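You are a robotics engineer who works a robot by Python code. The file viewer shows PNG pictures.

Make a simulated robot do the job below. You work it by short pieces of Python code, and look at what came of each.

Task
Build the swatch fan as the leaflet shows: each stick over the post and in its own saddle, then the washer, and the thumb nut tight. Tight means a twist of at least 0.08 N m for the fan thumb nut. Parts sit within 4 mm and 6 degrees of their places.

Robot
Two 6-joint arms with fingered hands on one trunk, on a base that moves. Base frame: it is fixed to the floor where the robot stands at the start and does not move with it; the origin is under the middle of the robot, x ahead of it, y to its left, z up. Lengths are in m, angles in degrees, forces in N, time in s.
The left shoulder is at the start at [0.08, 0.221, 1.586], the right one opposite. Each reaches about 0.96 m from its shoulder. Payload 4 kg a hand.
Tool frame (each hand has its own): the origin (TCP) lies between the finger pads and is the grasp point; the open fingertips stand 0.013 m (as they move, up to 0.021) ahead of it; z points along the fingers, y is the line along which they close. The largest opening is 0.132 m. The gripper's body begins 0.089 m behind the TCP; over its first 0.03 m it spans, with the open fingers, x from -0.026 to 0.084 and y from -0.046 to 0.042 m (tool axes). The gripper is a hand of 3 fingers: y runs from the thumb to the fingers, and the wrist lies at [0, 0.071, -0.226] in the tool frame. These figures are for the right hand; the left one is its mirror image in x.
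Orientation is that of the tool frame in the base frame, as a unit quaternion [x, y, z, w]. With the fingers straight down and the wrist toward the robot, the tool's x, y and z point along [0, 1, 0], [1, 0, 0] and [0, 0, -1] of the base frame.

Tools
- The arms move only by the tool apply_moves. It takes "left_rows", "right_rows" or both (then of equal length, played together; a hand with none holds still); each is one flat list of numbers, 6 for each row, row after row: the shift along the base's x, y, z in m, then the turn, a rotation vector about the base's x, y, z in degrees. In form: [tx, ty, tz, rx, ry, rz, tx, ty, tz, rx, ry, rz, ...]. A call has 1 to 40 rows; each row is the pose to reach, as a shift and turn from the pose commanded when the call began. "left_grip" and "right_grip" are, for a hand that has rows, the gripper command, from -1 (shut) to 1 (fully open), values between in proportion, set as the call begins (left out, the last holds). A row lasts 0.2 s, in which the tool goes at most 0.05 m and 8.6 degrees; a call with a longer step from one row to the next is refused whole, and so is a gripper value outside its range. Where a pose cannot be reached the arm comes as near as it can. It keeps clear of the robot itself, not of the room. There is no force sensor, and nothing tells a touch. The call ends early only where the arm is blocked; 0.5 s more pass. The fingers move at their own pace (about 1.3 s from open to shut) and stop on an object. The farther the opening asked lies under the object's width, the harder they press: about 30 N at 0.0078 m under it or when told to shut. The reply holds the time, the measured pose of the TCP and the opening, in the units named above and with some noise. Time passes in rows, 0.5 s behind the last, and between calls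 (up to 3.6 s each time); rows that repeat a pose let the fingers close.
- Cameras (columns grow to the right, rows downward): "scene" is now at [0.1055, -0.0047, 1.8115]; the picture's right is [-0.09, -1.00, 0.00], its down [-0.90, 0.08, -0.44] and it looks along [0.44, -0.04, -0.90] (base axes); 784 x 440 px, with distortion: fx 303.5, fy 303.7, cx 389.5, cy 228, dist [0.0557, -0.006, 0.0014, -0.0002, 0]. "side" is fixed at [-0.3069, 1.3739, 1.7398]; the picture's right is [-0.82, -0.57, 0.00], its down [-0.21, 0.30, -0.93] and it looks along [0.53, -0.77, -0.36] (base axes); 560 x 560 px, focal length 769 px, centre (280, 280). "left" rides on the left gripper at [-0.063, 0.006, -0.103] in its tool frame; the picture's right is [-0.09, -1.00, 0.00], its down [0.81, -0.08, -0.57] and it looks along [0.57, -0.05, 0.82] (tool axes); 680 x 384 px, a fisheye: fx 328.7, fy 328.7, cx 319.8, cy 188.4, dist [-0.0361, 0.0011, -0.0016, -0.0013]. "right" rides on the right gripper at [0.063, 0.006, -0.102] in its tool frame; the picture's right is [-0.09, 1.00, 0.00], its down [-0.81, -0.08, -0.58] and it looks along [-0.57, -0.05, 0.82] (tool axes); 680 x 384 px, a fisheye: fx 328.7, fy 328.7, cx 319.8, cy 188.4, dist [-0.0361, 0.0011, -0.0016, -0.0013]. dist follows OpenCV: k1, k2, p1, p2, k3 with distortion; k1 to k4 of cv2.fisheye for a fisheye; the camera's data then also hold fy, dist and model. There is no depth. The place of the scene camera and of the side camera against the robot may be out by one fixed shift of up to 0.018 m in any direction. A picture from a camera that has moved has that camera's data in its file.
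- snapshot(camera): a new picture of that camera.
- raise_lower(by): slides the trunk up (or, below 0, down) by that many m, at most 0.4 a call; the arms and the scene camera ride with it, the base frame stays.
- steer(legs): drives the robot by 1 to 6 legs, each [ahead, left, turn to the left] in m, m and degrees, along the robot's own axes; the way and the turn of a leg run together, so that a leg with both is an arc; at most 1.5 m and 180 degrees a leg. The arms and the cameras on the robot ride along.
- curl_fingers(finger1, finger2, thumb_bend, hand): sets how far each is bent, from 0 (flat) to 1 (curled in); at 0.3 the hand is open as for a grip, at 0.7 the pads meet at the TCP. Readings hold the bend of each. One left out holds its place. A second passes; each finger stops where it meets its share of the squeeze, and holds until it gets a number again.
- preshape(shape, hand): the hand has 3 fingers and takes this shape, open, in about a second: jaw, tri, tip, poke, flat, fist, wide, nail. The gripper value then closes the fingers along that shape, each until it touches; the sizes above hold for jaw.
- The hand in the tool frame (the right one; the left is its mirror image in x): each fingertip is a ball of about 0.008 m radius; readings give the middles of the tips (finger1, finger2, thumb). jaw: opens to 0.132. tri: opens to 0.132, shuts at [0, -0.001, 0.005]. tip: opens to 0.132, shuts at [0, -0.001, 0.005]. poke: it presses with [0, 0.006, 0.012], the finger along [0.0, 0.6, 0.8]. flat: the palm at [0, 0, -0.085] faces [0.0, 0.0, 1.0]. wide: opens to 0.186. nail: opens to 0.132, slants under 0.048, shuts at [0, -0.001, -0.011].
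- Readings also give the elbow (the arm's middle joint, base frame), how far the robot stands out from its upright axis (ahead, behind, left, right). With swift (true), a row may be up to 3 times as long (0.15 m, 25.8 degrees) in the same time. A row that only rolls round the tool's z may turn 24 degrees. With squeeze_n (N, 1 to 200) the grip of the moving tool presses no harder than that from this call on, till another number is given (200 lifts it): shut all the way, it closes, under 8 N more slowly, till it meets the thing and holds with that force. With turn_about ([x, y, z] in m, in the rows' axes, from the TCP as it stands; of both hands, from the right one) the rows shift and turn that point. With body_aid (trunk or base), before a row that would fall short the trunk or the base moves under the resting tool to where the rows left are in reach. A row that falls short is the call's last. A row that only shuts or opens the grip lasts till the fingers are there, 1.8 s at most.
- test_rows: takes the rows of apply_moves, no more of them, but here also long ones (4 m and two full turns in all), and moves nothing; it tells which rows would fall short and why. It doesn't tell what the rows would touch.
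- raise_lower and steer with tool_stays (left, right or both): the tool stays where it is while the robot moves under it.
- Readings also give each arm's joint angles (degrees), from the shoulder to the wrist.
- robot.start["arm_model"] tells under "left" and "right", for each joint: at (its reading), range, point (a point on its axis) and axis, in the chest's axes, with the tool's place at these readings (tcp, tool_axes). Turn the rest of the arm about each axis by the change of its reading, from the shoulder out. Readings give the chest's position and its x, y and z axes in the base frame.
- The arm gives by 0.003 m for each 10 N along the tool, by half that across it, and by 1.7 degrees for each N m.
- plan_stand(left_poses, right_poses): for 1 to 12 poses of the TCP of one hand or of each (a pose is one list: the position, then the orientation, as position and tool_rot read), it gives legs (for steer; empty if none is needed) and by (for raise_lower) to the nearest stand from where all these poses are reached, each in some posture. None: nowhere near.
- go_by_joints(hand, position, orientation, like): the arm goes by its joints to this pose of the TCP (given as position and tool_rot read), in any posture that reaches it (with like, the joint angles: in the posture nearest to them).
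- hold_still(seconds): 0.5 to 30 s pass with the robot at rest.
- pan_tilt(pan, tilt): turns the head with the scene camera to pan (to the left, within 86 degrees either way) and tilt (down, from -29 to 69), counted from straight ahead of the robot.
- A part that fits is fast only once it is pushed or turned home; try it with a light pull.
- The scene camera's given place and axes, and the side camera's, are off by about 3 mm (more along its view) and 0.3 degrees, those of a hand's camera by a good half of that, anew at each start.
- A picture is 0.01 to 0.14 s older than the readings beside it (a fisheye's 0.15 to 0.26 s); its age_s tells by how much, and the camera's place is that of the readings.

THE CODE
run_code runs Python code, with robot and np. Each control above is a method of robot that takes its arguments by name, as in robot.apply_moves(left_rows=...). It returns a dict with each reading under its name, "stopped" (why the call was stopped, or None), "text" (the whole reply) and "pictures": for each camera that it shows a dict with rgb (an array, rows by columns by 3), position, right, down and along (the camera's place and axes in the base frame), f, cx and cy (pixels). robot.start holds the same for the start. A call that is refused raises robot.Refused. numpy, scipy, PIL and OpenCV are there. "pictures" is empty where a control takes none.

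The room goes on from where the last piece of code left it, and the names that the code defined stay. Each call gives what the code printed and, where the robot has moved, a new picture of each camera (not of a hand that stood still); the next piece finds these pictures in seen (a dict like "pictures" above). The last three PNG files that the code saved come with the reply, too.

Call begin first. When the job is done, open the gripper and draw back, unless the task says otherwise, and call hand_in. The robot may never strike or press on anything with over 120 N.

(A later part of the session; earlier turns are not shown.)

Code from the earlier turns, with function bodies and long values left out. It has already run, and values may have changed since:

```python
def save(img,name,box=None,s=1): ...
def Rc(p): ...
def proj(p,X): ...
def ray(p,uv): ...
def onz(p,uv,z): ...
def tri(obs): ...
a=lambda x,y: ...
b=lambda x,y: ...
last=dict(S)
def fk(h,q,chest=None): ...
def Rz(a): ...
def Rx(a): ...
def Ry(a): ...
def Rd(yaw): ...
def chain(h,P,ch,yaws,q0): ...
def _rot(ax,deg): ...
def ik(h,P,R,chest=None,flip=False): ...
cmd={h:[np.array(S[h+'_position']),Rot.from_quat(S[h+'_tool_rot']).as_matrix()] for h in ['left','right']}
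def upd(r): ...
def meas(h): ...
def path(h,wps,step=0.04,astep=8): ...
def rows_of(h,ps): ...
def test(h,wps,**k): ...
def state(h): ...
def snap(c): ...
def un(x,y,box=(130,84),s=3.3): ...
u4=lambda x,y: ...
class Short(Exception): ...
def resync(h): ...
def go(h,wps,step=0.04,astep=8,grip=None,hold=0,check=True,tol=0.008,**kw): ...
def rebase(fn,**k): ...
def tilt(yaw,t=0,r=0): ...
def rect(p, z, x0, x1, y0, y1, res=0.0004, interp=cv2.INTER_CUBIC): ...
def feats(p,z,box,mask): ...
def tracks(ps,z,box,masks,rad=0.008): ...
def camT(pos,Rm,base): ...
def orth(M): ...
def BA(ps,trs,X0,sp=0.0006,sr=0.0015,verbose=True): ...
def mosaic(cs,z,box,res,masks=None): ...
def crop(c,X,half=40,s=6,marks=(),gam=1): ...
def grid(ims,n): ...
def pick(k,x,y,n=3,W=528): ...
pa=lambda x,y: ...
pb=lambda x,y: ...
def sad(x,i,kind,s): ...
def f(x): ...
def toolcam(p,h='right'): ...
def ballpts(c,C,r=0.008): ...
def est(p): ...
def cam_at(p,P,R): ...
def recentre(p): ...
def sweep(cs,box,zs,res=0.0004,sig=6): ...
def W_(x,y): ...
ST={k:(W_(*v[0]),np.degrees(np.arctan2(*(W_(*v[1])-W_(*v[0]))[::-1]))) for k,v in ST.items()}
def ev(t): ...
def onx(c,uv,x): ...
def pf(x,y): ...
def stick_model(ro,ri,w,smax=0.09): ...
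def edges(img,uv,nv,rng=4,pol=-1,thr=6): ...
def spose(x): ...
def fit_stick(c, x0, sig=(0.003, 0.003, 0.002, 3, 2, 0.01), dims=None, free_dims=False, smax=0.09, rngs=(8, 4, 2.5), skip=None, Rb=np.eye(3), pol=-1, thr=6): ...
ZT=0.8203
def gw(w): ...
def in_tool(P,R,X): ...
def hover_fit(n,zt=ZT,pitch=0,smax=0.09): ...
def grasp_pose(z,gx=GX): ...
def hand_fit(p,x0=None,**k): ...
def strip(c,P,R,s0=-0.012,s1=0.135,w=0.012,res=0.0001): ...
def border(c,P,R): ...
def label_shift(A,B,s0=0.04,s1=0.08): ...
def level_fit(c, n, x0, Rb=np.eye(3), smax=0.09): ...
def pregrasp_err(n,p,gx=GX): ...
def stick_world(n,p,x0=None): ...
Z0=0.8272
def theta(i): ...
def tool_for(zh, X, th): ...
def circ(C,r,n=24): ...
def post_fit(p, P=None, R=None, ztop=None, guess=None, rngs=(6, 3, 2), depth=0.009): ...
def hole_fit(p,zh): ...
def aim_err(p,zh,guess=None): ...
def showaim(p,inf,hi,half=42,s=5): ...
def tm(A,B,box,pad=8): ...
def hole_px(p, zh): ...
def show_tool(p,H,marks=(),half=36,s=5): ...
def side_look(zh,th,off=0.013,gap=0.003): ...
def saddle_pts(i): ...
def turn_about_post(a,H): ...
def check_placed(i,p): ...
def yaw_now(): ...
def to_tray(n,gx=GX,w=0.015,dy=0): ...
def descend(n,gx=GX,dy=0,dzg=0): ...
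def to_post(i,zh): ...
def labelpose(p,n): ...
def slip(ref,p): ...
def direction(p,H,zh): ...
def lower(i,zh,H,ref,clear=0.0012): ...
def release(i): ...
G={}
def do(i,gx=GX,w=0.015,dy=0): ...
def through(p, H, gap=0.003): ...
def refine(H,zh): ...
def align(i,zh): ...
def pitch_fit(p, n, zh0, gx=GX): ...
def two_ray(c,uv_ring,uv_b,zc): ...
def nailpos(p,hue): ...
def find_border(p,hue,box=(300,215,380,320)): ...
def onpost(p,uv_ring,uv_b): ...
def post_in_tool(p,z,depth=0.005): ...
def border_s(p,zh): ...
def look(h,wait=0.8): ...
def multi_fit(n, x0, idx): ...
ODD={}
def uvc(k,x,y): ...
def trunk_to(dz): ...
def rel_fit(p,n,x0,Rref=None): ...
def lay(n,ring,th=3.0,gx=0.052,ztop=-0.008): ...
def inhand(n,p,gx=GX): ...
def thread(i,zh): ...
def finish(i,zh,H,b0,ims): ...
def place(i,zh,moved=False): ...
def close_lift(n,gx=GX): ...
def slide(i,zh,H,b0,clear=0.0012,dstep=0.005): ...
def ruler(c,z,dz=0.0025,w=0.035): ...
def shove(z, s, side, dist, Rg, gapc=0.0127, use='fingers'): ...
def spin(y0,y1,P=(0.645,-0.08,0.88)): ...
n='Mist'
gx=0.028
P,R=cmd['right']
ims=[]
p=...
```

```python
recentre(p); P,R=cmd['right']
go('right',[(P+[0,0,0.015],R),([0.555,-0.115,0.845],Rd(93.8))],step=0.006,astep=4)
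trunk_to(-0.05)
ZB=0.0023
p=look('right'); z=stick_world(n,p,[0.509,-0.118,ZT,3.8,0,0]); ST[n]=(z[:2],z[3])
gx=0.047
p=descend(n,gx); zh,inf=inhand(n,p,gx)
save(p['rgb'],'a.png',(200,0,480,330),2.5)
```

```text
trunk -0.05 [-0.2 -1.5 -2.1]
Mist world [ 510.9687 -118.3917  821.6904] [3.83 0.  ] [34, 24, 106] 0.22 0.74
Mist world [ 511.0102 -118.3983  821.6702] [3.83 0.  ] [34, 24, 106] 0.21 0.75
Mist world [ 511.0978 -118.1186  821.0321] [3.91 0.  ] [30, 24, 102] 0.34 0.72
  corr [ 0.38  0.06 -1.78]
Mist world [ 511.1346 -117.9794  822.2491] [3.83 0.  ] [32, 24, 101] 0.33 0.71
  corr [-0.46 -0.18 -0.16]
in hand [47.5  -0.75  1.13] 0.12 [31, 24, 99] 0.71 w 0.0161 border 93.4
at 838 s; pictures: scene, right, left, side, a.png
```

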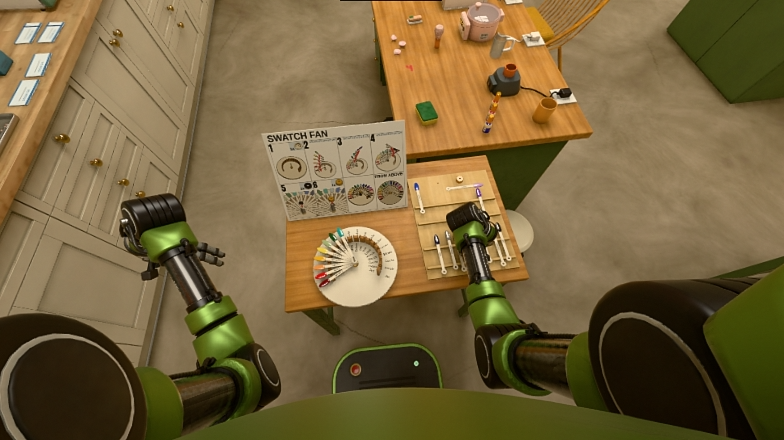

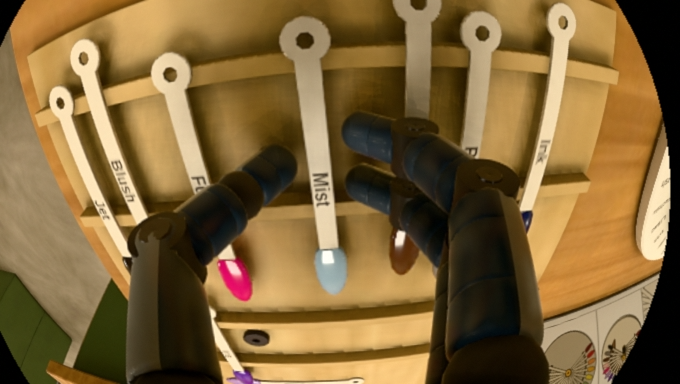

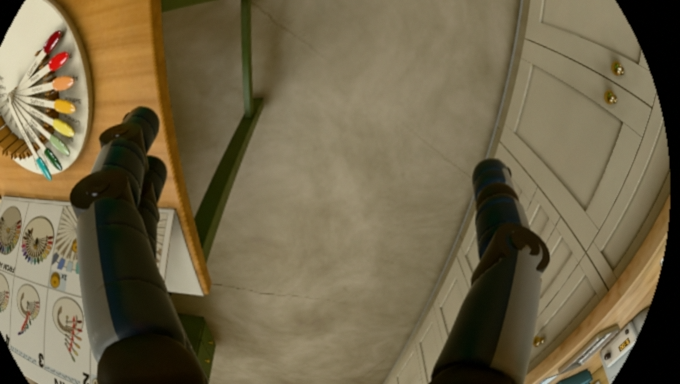

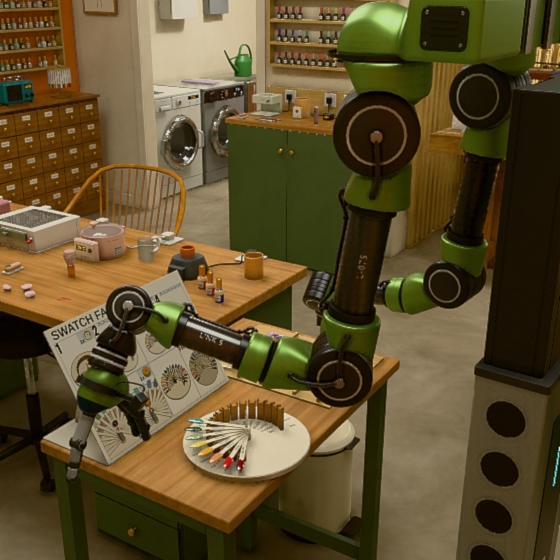

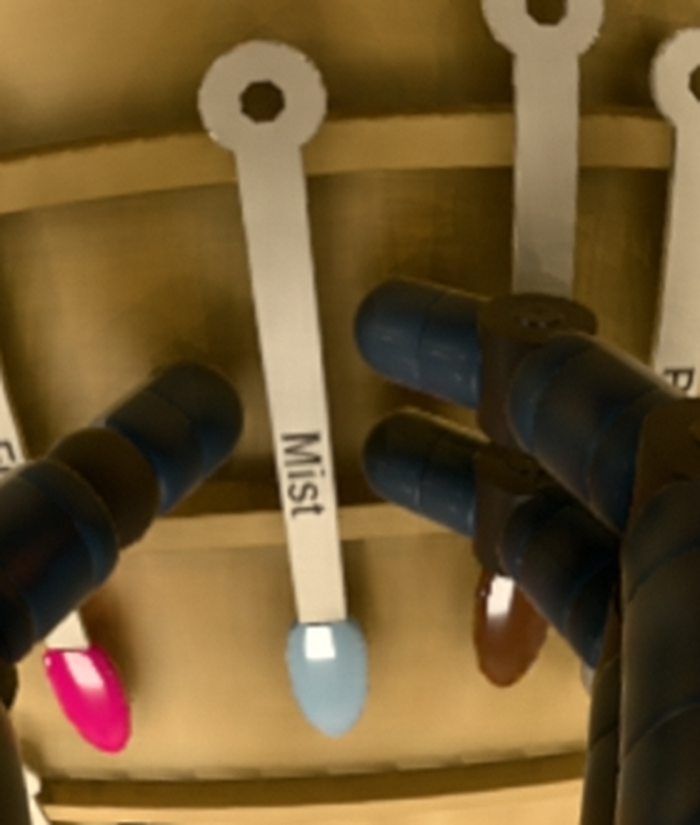

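```python
recentre(p); P,R=cmd['right']; print(P)
go('right',[(P-[0,0,0.0008],R)]); p=look('right',0.6); zh,inf=inhand(n,p,gx); print(est(p)[0])
```

```text
[ 0.5585 -0.1142  0.8235]
in hand [47.34 -1.09  0.65] 0.13 [27, 23, 104] 0.72 w 0.0161 border 93.9
[ 0.5581 -0.1145  0.8214]
at 839 s; pictures: scene, side
```

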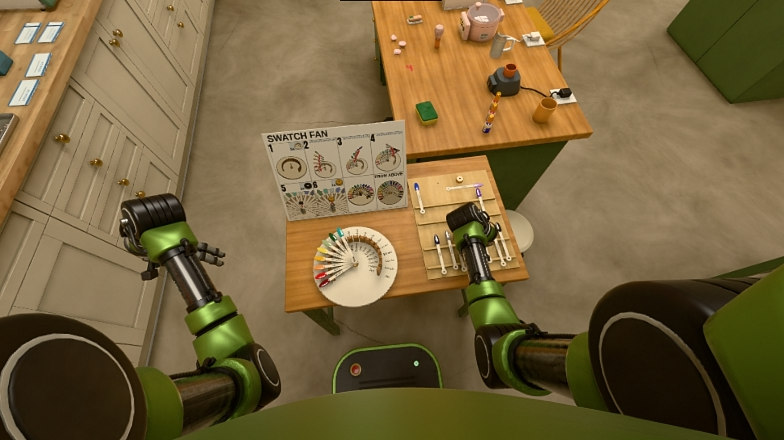

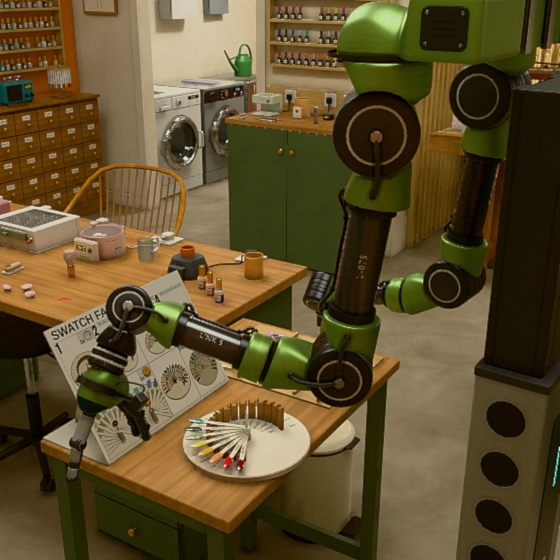

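```python
zh,pl=close_lift(n,gx); G['zh']=zh
p=look('right'); zh2,inf=inhand(n,p,gx)
save(np.hstack([q['rgb'][0:330,230:430] for q in (pl,p)]),'a.png',None,2.2)
```

```text
in hand [46.8  -1.96  0.08] 2.25 [31, 21, 88] 0.67 w 0.0049 border 93.0
in hand [46.76 -1.96  0.13] 2.22 [30, 19, 87] 0.67 w 0.0049 border 93.1
at 846 s; pictures: scene, right, side, a.png
```

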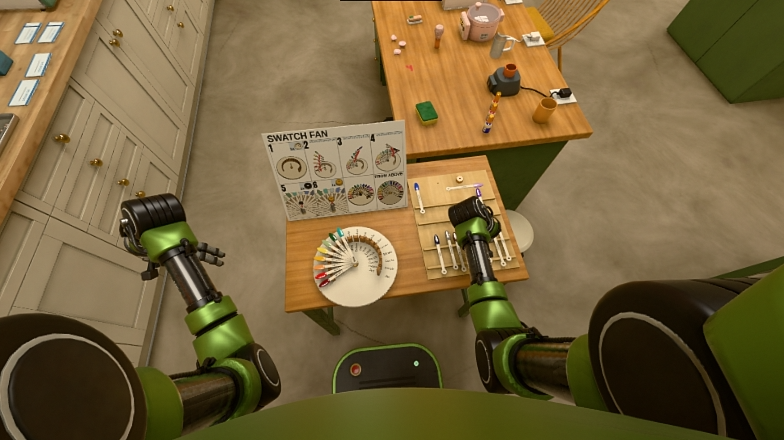

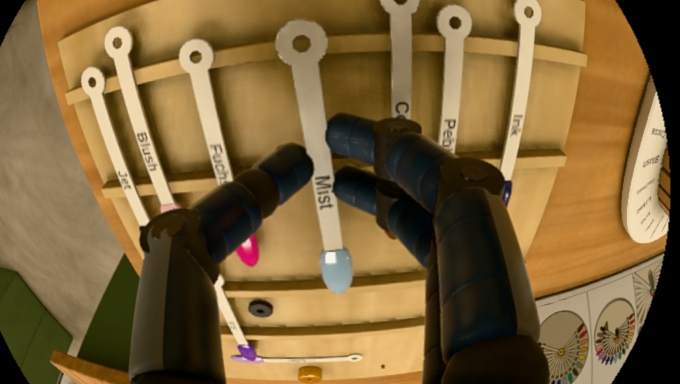

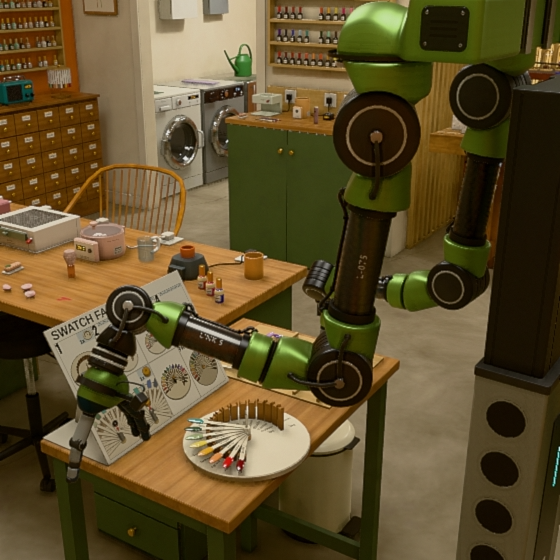

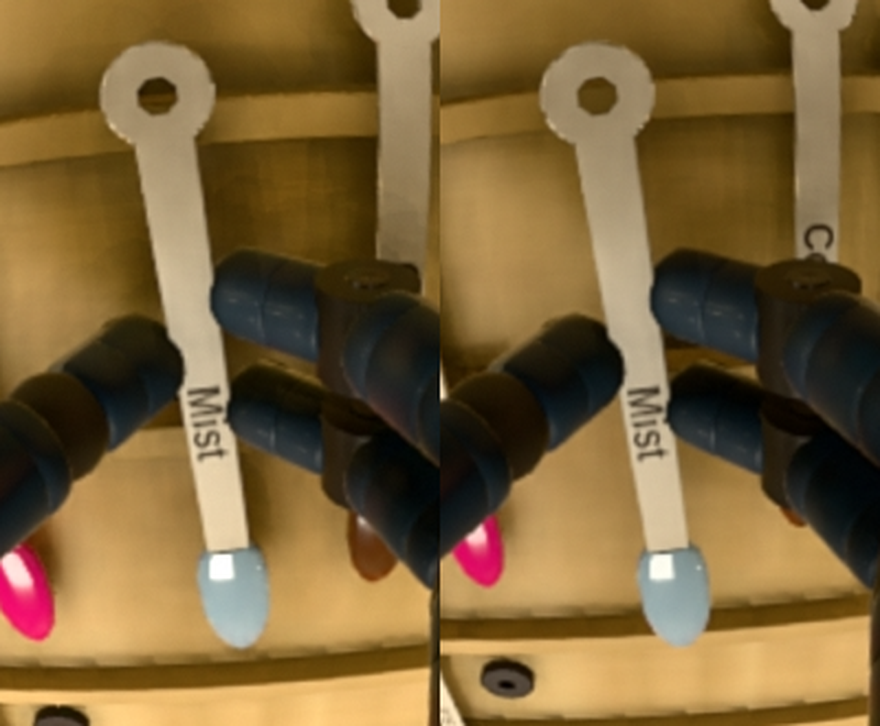

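```python
zh=zh2; G['zh']=zh
to_post(8,zh)
p=look('right'); zh3,inf=inhand(n,p,gx)
assert inf['q']>0.4 and abs(zh3[2]-zh[2])<0.0015
place(8,zh,moved=True)
```

```text
in hand [46.4  -2.67  0.21] 2.44 [19, 11, 52] 0.71 w 0.0052 border 93.4
post [543.79 261.89] 31 / 31 hole [46.64 -2.46] 24 2.96 z err -0.25
  hole [-0.2  0. ] 18 err [ 0.7 -0.2] 46.5 15
  hole [0.2 0.3] 16 err [-0.6  0.4] 48.1 16
  hole [-0.2  0.2] 18 err [ 0.6 -0.4] 45.9 16
  hole [0.2 0.2] 18 err [-0.7  0. ] 48.3 18
  hole [0.2 0.1] 16 err [-0.7  0.1] 43.2 17
  hole [0.3 0.2] 18 err [ 0.  -0.1] 47.3 18
  thread 93.7 [93.7, 92.4, 92.6]
[(89.7, 0.3, 0.4), 'back', 90.9, (89.9, 0.2, -0.4), 'back', 91.6, (92.3, -0.1, -0.7), (92.1, 0.1, 0.1), (90.3, 0.4, 0.2), 'back', 91.2, (90.0, 0.0, -0.1), 'back']
Traceback (most recent call last):
  File "code117", line 5, in <module>
    place(8,zh,moved=True)
    ~~~~~^^^^^^^^^^^^^^^^^
  File "code91", line 30, in place
    finish(i,zh,H,b0,ims)
    ~~~~~~^^^^^^^^^^^^^^^
  File "code91", line 24, in finish
    p,im=slide(i,zh,H,b0); p,st_=release(i)
         ~~~~~^^^^^^^^^^^
  File "code93", line 14, in slide
    if tries>3 or b<b0-4.5: print(log); raise AssertionError('ring drags')
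                                        ^^^^^^^^^^^^^^^^^^^^^^^^^^^^^^^^^^
AssertionError: ring drags
at 877 s; pictures: scene, right, side, a.png
```

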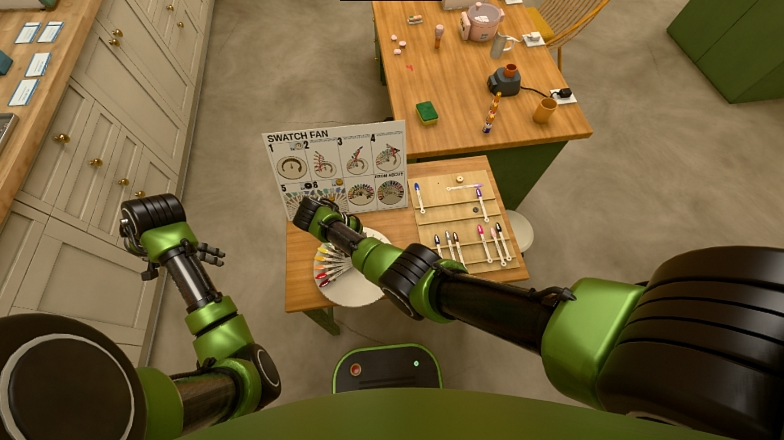

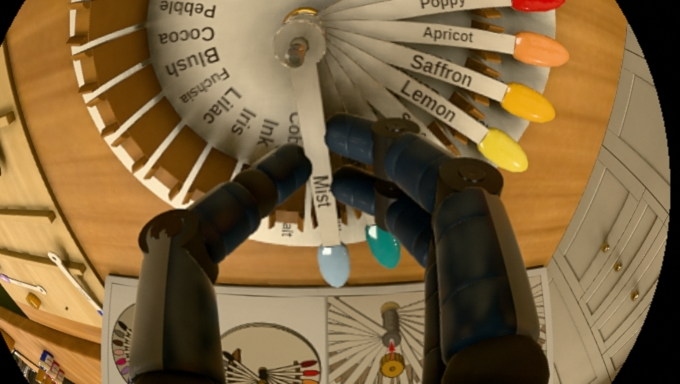

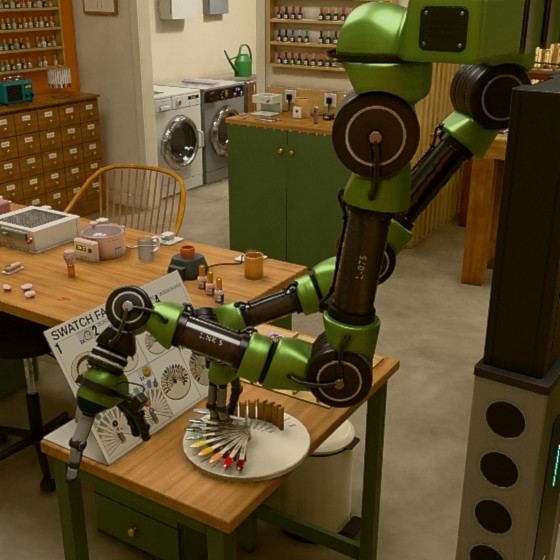

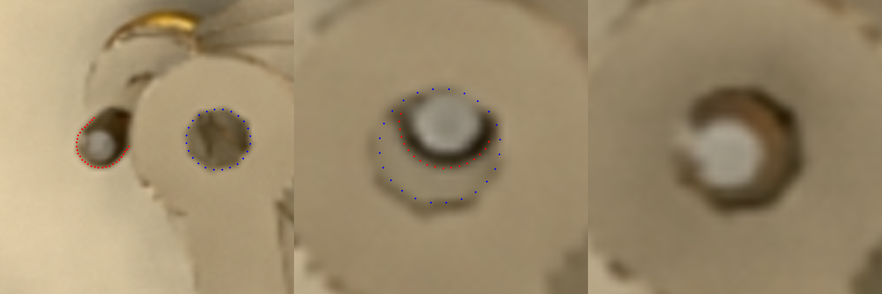

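```python
p=look('right'); H=G['H']; b0=G['b0']; print(est(p)[0], 'border',border_s(p,zh), 'w',last['right_gripper_width'], 'zf',Z0+0.0024*8+0.0135)
Pe,Re=est(p); T,nn=post_in_tool(p,Pe[2]-H[2]-0.001); print((T-H)*1000,nn)
save(p['rgb'],'a.png',(230,0,430,300),3.5)
```

```text
[0.5908 0.2701 0.861 ] border 90.0 w 0.0049 zf 0.8599
[-0.0189 -0.0971  0.9624] 18
at 877 s; pictures: scene, side, a.png
```

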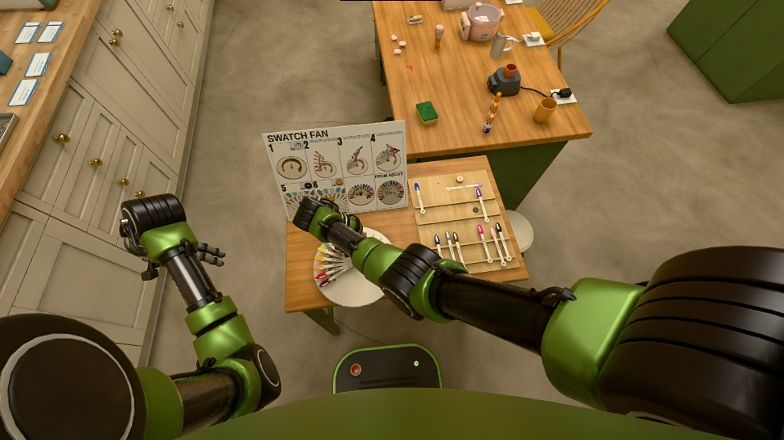

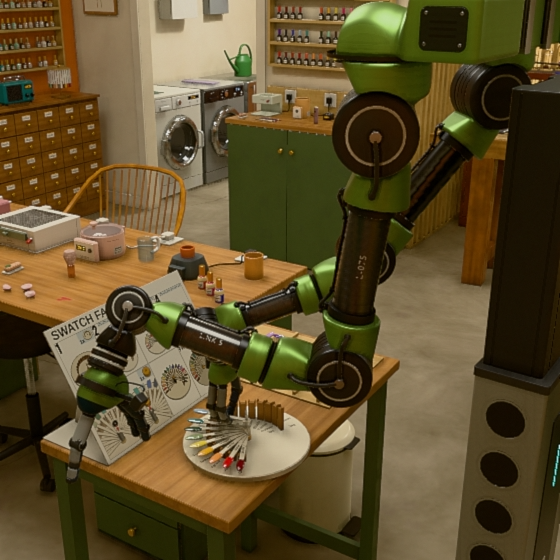

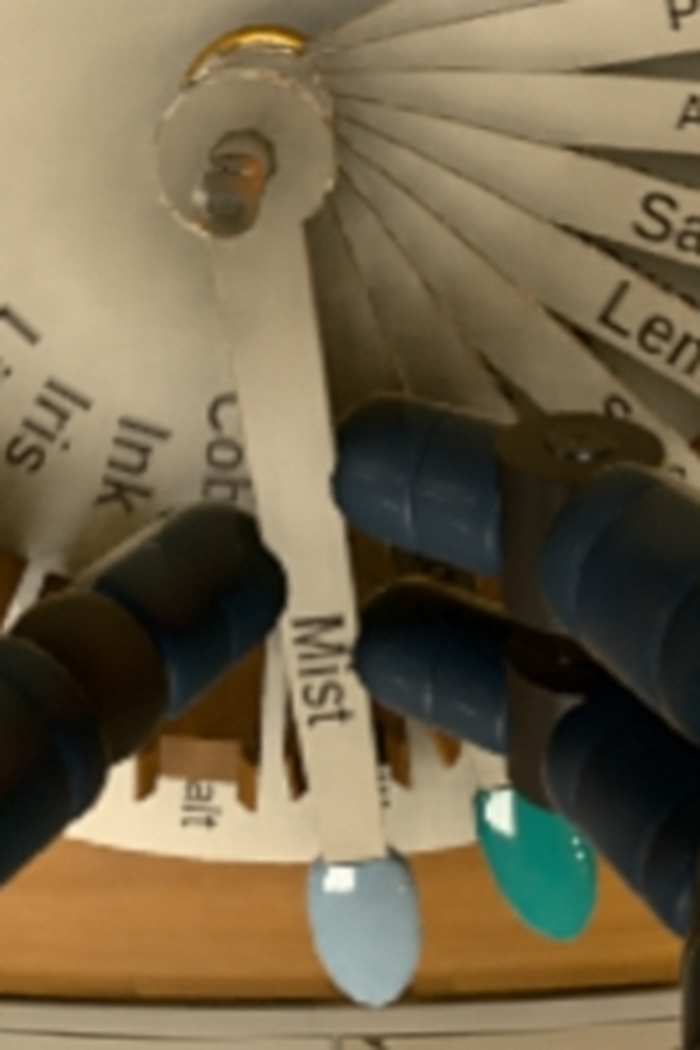

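```python
recentre(p); P,R=cmd['right']
go('right',[(P+[0,0,0.004],R)],step=0.0015); p=look('right',0.5); b=border_s(p,zh); print(b)
p,im=slide(8,zh,H,b)
print(border_s(p,zh)); save(im,'a.png',None,1.5)
```

```text
92.7
  slide 92.7 [(91.2, -0.0, -0.2), 'back', 92.4, (91.7, -0.1, -0.4)]
  dir [0.17] [21, 13, 56] z 0.41
91.7
at 882 s; pictures: scene, side, a.png
```

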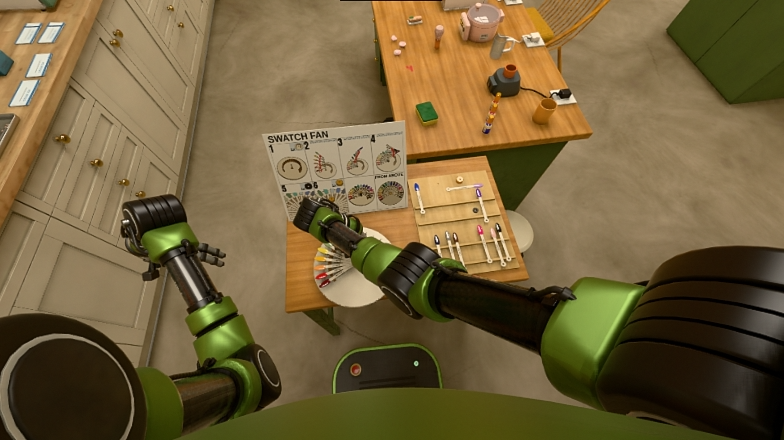

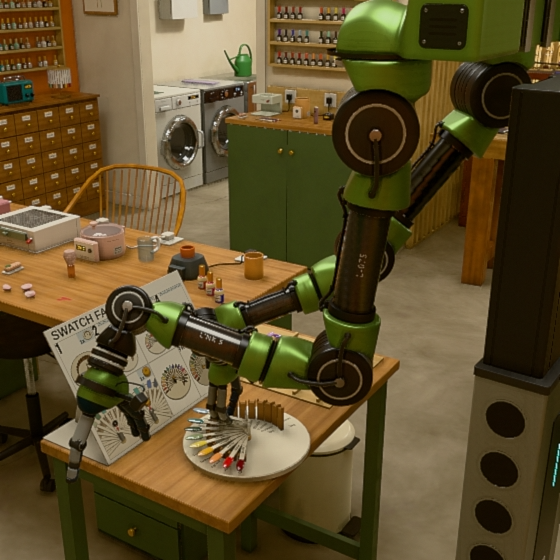

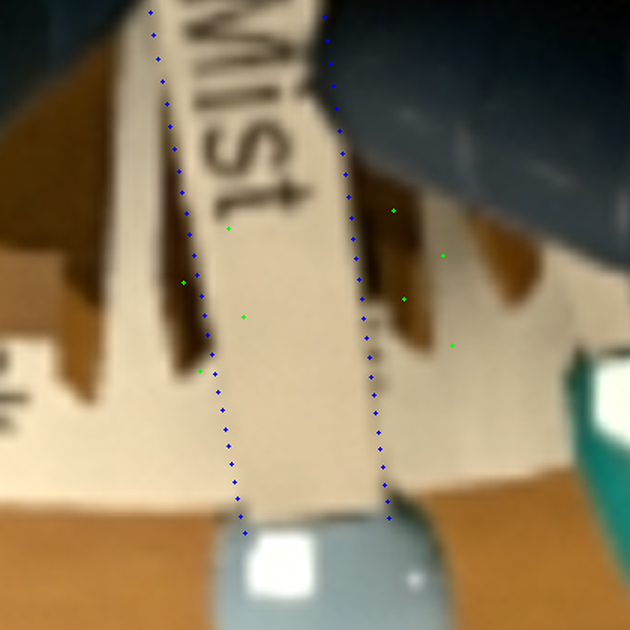

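```python
p,st_=release(8); save(st_,'a.png',None,0.8); save(p['rgb'],'b.png',(170,0,560,330),2.4)
```

```text
placed Mist (0.00081963936, 0.6784343123435974)
at 886 s; pictures: scene, right, side, a.png, b.png
```

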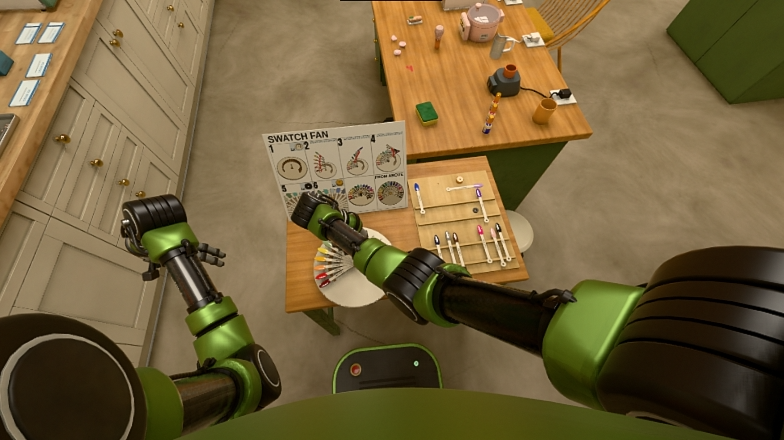

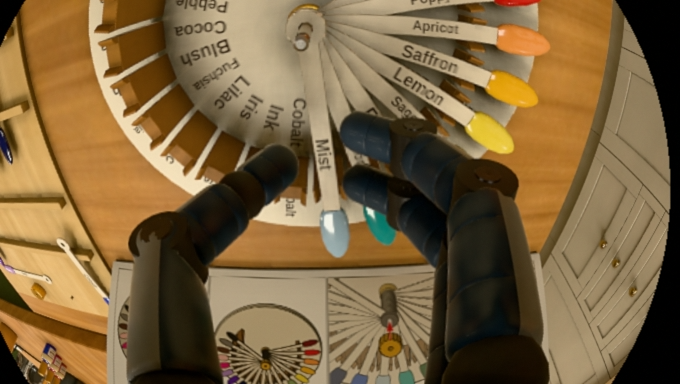

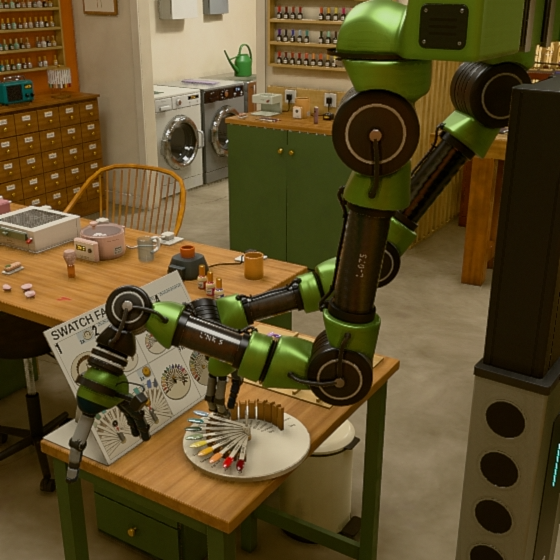

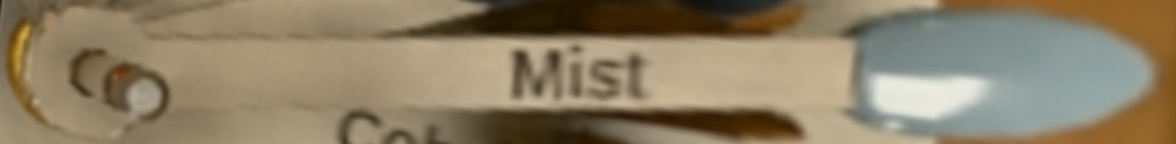

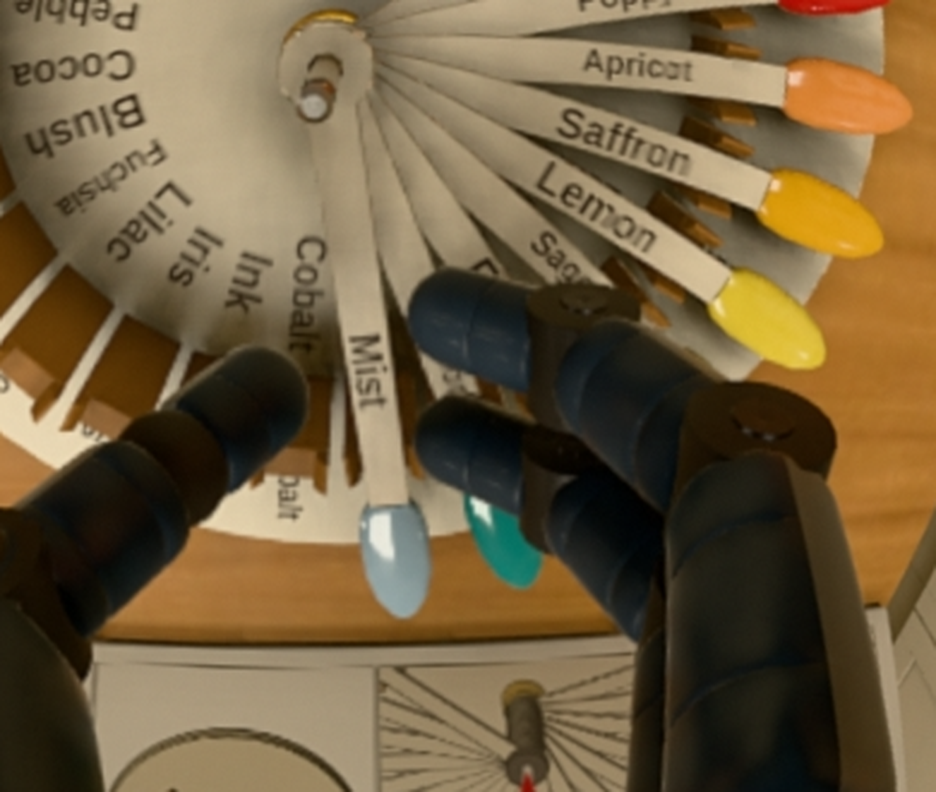

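```python
for dz in (-0.05,-0.08,-0.11,-0.14):
    print(dz,[round(ik('right',np.array(P),Rd(93),np.array([0.113,0.192,1.585+dz]))[1],1) for P in ([0.715,0.021,0.824],[0.715,0.021,0.86],[0.65,0.01,0.83],[0.70,0.01,0.822],[0.62,0.0,0.9])])
P,R=cmd['right']
go('right',[([*P[:2],0.912],R),([0.57,0.10,0.912],Rd(96)),([0.63,0.01,0.88],Rd(93))],grip=gw(0.026))
trunk_to(-0.11)
go('right',[([0.70,0.018,0.86],Rd(93))],step=0.02)
p=look('right'); save(p['rgb'],'a.png',None,1.6)
z=stick_world('Cobalt',p,ODD['Cobalt'])
```

```text
-0.05 [-50.3, 33.4, 31.4, 27.3, 19.5]
-0.08 [34.8, 27.6, 26.5, 33.1, 15.5]
-0.11 [28.7, 22.8, 22.1, 27.6, 11.7]
-0.14 [23.7, 18.4, 17.9, 23.0, 8.0]
trunk -0.11 [ 1.3  0.  -0.2]
Cobalt world [714.253   21.1904 822.2962] [3.07 5.03] [35, 24, 106] 0.13 0.64
at 894 s; pictures: scene, right, left, side, a.png
```

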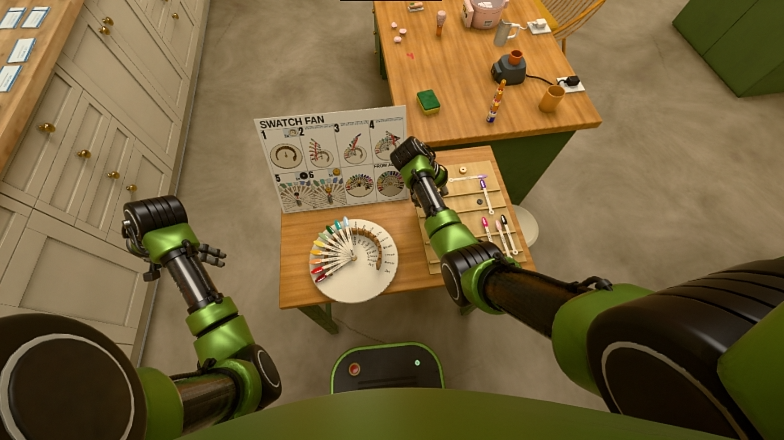

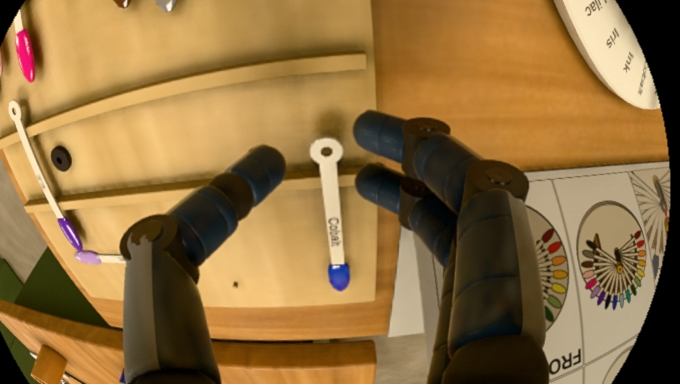

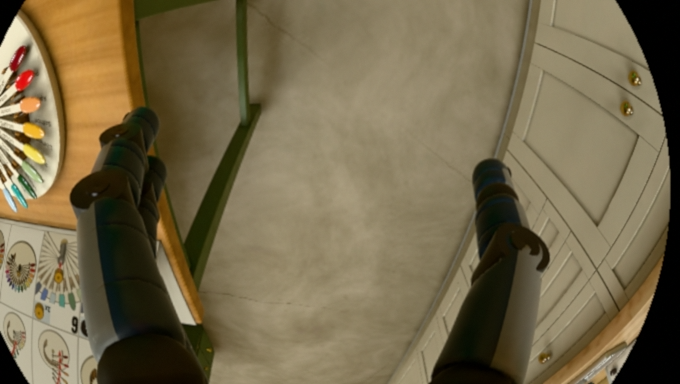

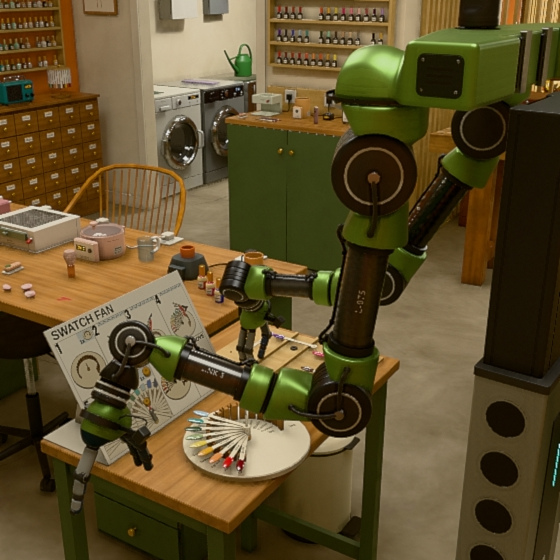

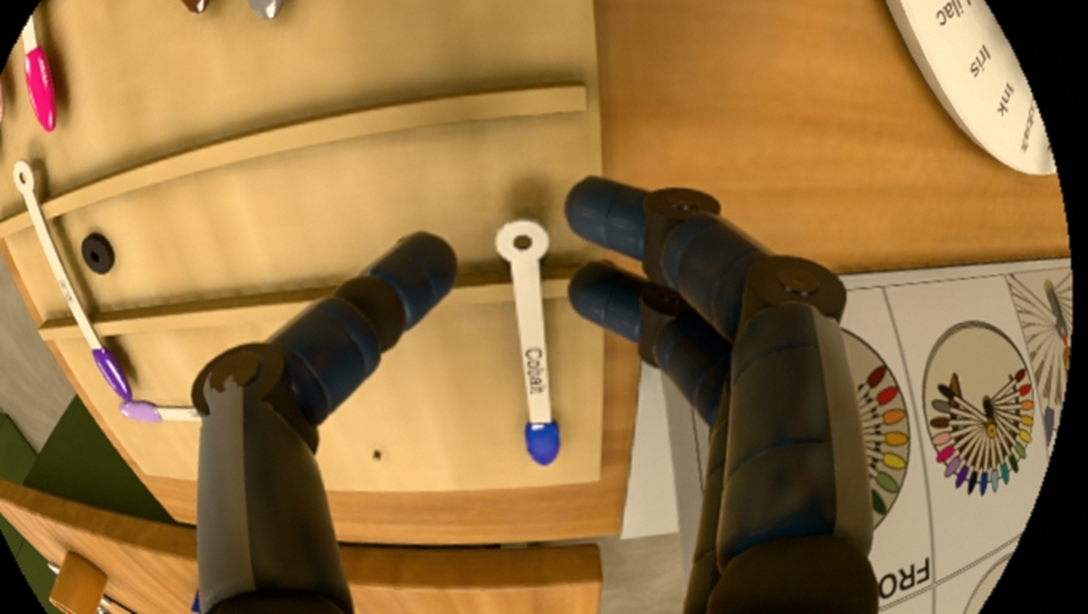

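```python
c=cam_at(p,*est(p))
for nm,uv,zz in [('rail1 near',(500/1.6,91/1.6),0.8178),('rail1 far',(500/1.6,115/1.6),0.8178),('rail1 end',(586/1.6,98/1.6),0.8178),('rail2 near',(490/1.6,286/1.6),0.8178),('rail2 far',(490/1.6,302/1.6),0.8178),('rail2 near',(555/1.6,281/1.6),0.8178),('rail2 far',(555/1.6,298/1.6),0.8178),('tray edge',(603/1.6,150/1.6),0.8083),('leaflet foot',(900/1.6,268/1.6),0.808),('leaflet corner',(623/1.6,537/1.6),0.806),('leaflet edge',(641/1.6,365/1.6),0.806),('tip',(543/1.6,464/1.6),0.810)]:
    print(nm,onz(c,uv,zz))
save(p['rgb'],'a.png',(270,30,410,230),5)
```

```text
rail1 near [[0.6667 0.017  0.8178]]
rail1 far [[0.674  0.0166 0.8178]]
rail1 end [[0.6696 0.0416 0.8178]]
rail2 near [[0.7331 0.0098 0.8178]]
rail2 far [[0.7398 0.0094 0.8178]]
rail2 near [[0.7322 0.032  0.8178]]
rail2 far [[0.7392 0.032  0.8178]]
tray edge [[0.6892 0.0485 0.8083]]
leaflet foot [[0.7371 0.1911 0.808 ]]
leaflet corner [[0.9331 0.0782 0.806 ]]
leaflet edge [[0.7836 0.0696 0.806 ]]
tip [[0.8431 0.0274 0.81  ]]
at 894 s; pictures: a.png
```

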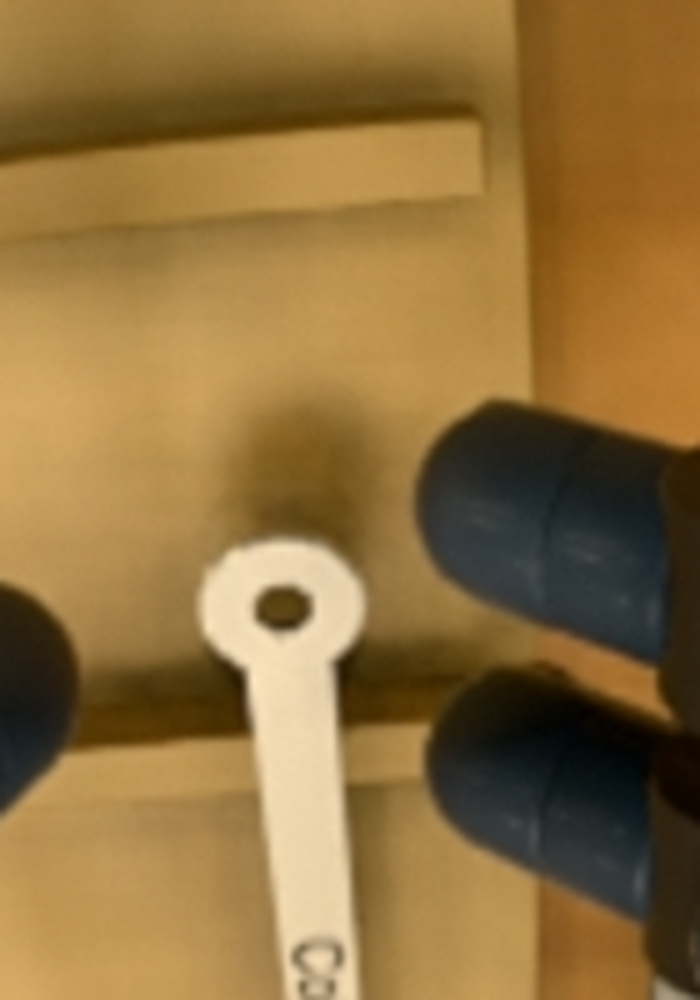

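```python
n='Cobalt'
def ring_pose(z,yaw=22,zt=0.0013):
    P,R=spose(z); Rt=R@Rd(90+yaw); return P-Rt@[0,0.0021,zt],Rt
Pg,Rg=ring_pose(z)
go('right',[(Pg+[0,0,0.02],Rg)],step=0.01,astep=5,grip=gw(0.019))
p=look('right'); z=stick_world(n,p,z[:6]); Pg,Rg=ring_pose(z)
go('right',[(Pg+[0,0,0.012],Rg),(Pg+[0,0,0.002],Rg)],step=0.004)
for k in range(4):
    p=look('right',0.6); z=stick_world(n,p,z[:6]); Pg,Rg=ring_pose(z); d=Pg-cmd['right'][0]; print('  corr',(d*1000).round(2))
    if k>0 and abs(d[2])<0.0004 and np.linalg.norm(d[:2])<0.0008: break
    assert np.linalg.norm(d)<0.005
    go('right',[(Pg,Rg)])
print(est(p)[0]); save(p['rgb'],'a.png',(220,60,480,350),2.8)
```

```text
Cobalt world [715.1838  21.1483 822.3725] [2.94 5.03] [32, 24, 106] 0.13 0.68
Cobalt world [715.1037  21.4441 822.6266] [2.97 5.03] [30, 24, 106] 0.14 0.71
  corr [ 0.39  0.29 -2.21]
Cobalt world [715.3523  21.5953 821.5509] [2.9  5.03] [29, 24, 106] 0.15 0.7
  corr [-0.25 -0.17  0.16]
[0.7166 0.0199 0.8226]
at 900 s; pictures: scene, right, side, a.png
```

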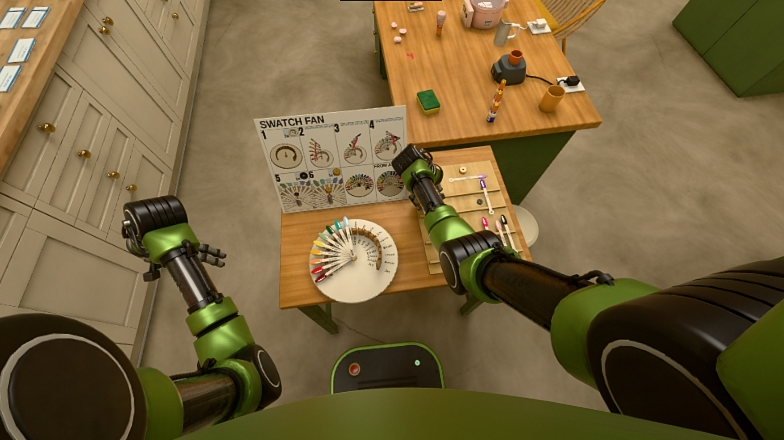

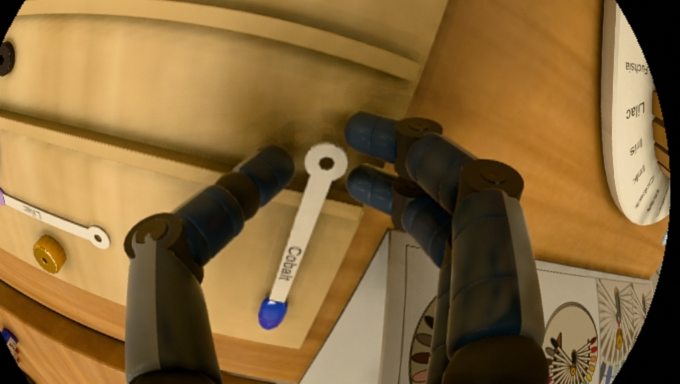

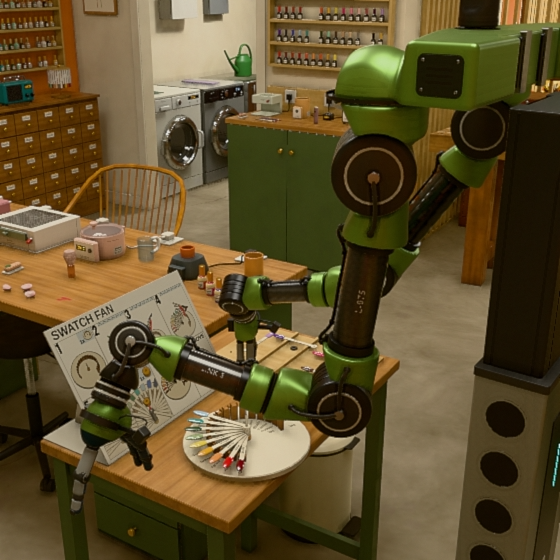

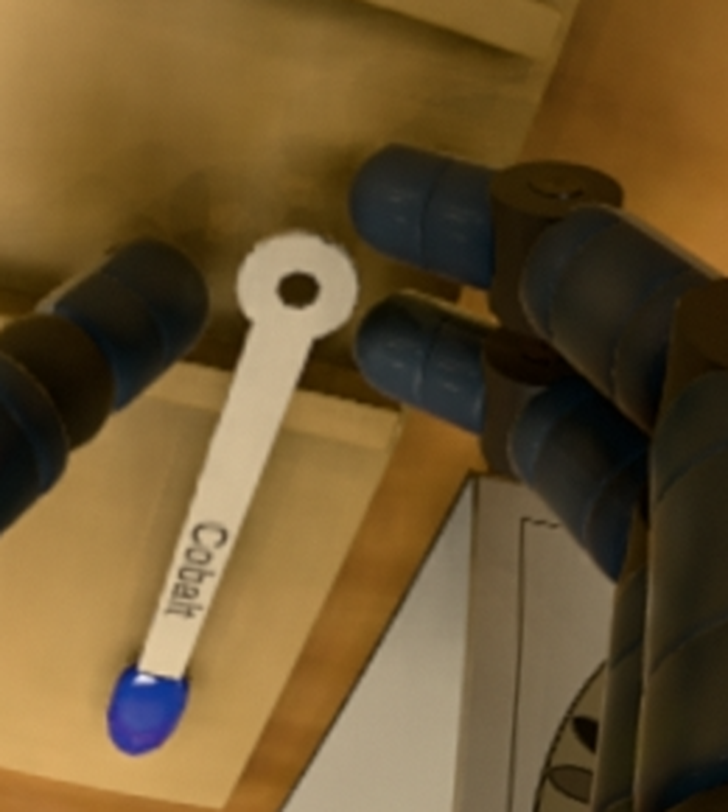

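```python
go('right',[tuple(cmd['right'])],grip=-1,squeeze_n=4,hold=8); q0=look('right',0.5); print(last['right_gripper_width'],last['right_fingertips'])
go('right',[(cmd['right'][0]+[0,0,0.004],cmd['right'][1])],step=0.002); q1=look('right',0.5); print(last['right_gripper_width'])
save(np.hstack([q['rgb'][80:350,230:420] for q in (q0,q1)]),'a.png',None,2.8)
```

```text
0.0079 [[0.0118, 0.0123, 0.0061], [-0.0119, 0.01, 0.0055], [-0.0004, -0.0141, 0.004]]
0.0079
at 905 s; pictures: scene, right, side, a.png
```

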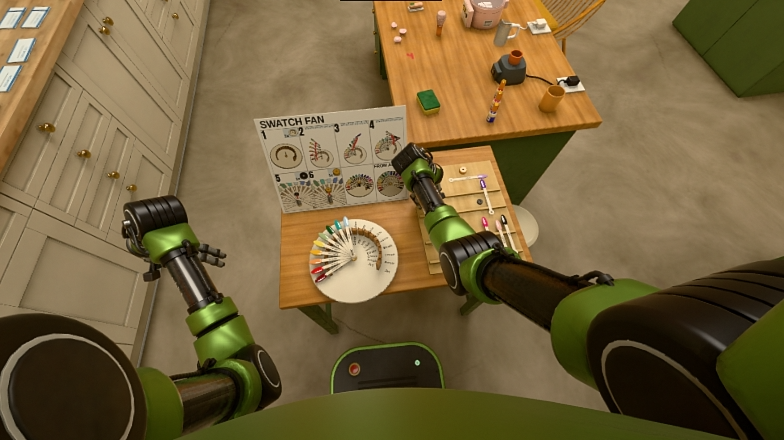

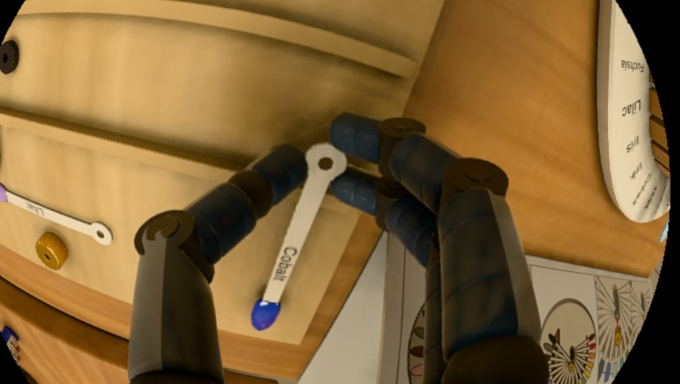

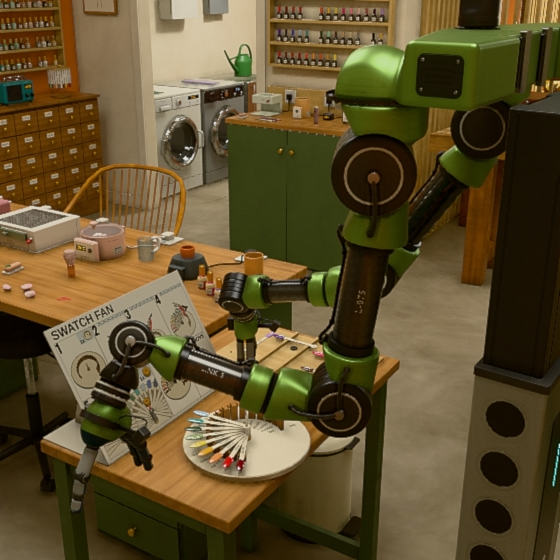

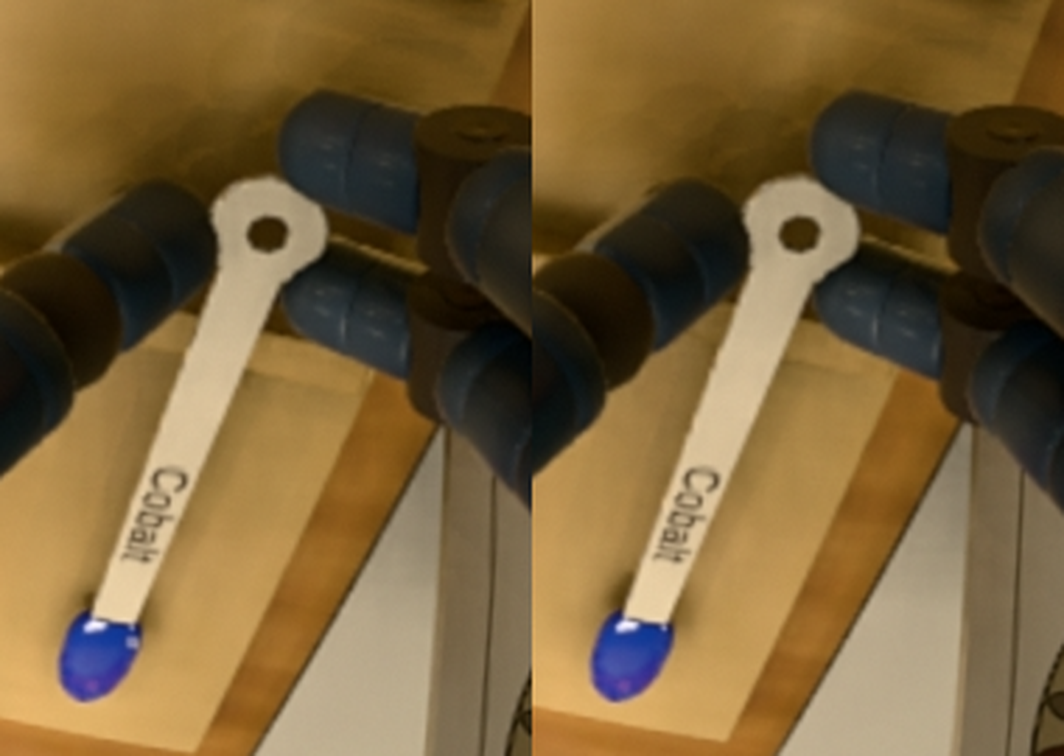

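```python
recentre(q1); P,R=cmd['right']
go('right',[([*P[:2],0.834],Rd(115)),([0.651,0.0,0.834],Rd(115))],step=0.008,astep=2)
p=look('right'); Pe,Re=est(p); Hw=Pe+Re@[0,0.0021,0.0012]
z=stick_world(n,p,[*Hw,1.5,0,0]); print(Hw)
save(p['rgb'],'a.png',(200,60,480,360),2.8)
```

```text
Cobalt world [650.5403   2.3837 832.2872] [ 0.63 -0.  ] [18, 23, 106] 0.17 0.69
[0.6493 0.0025 0.8339]
at 908 s; pictures: scene, right, side, a.png
```

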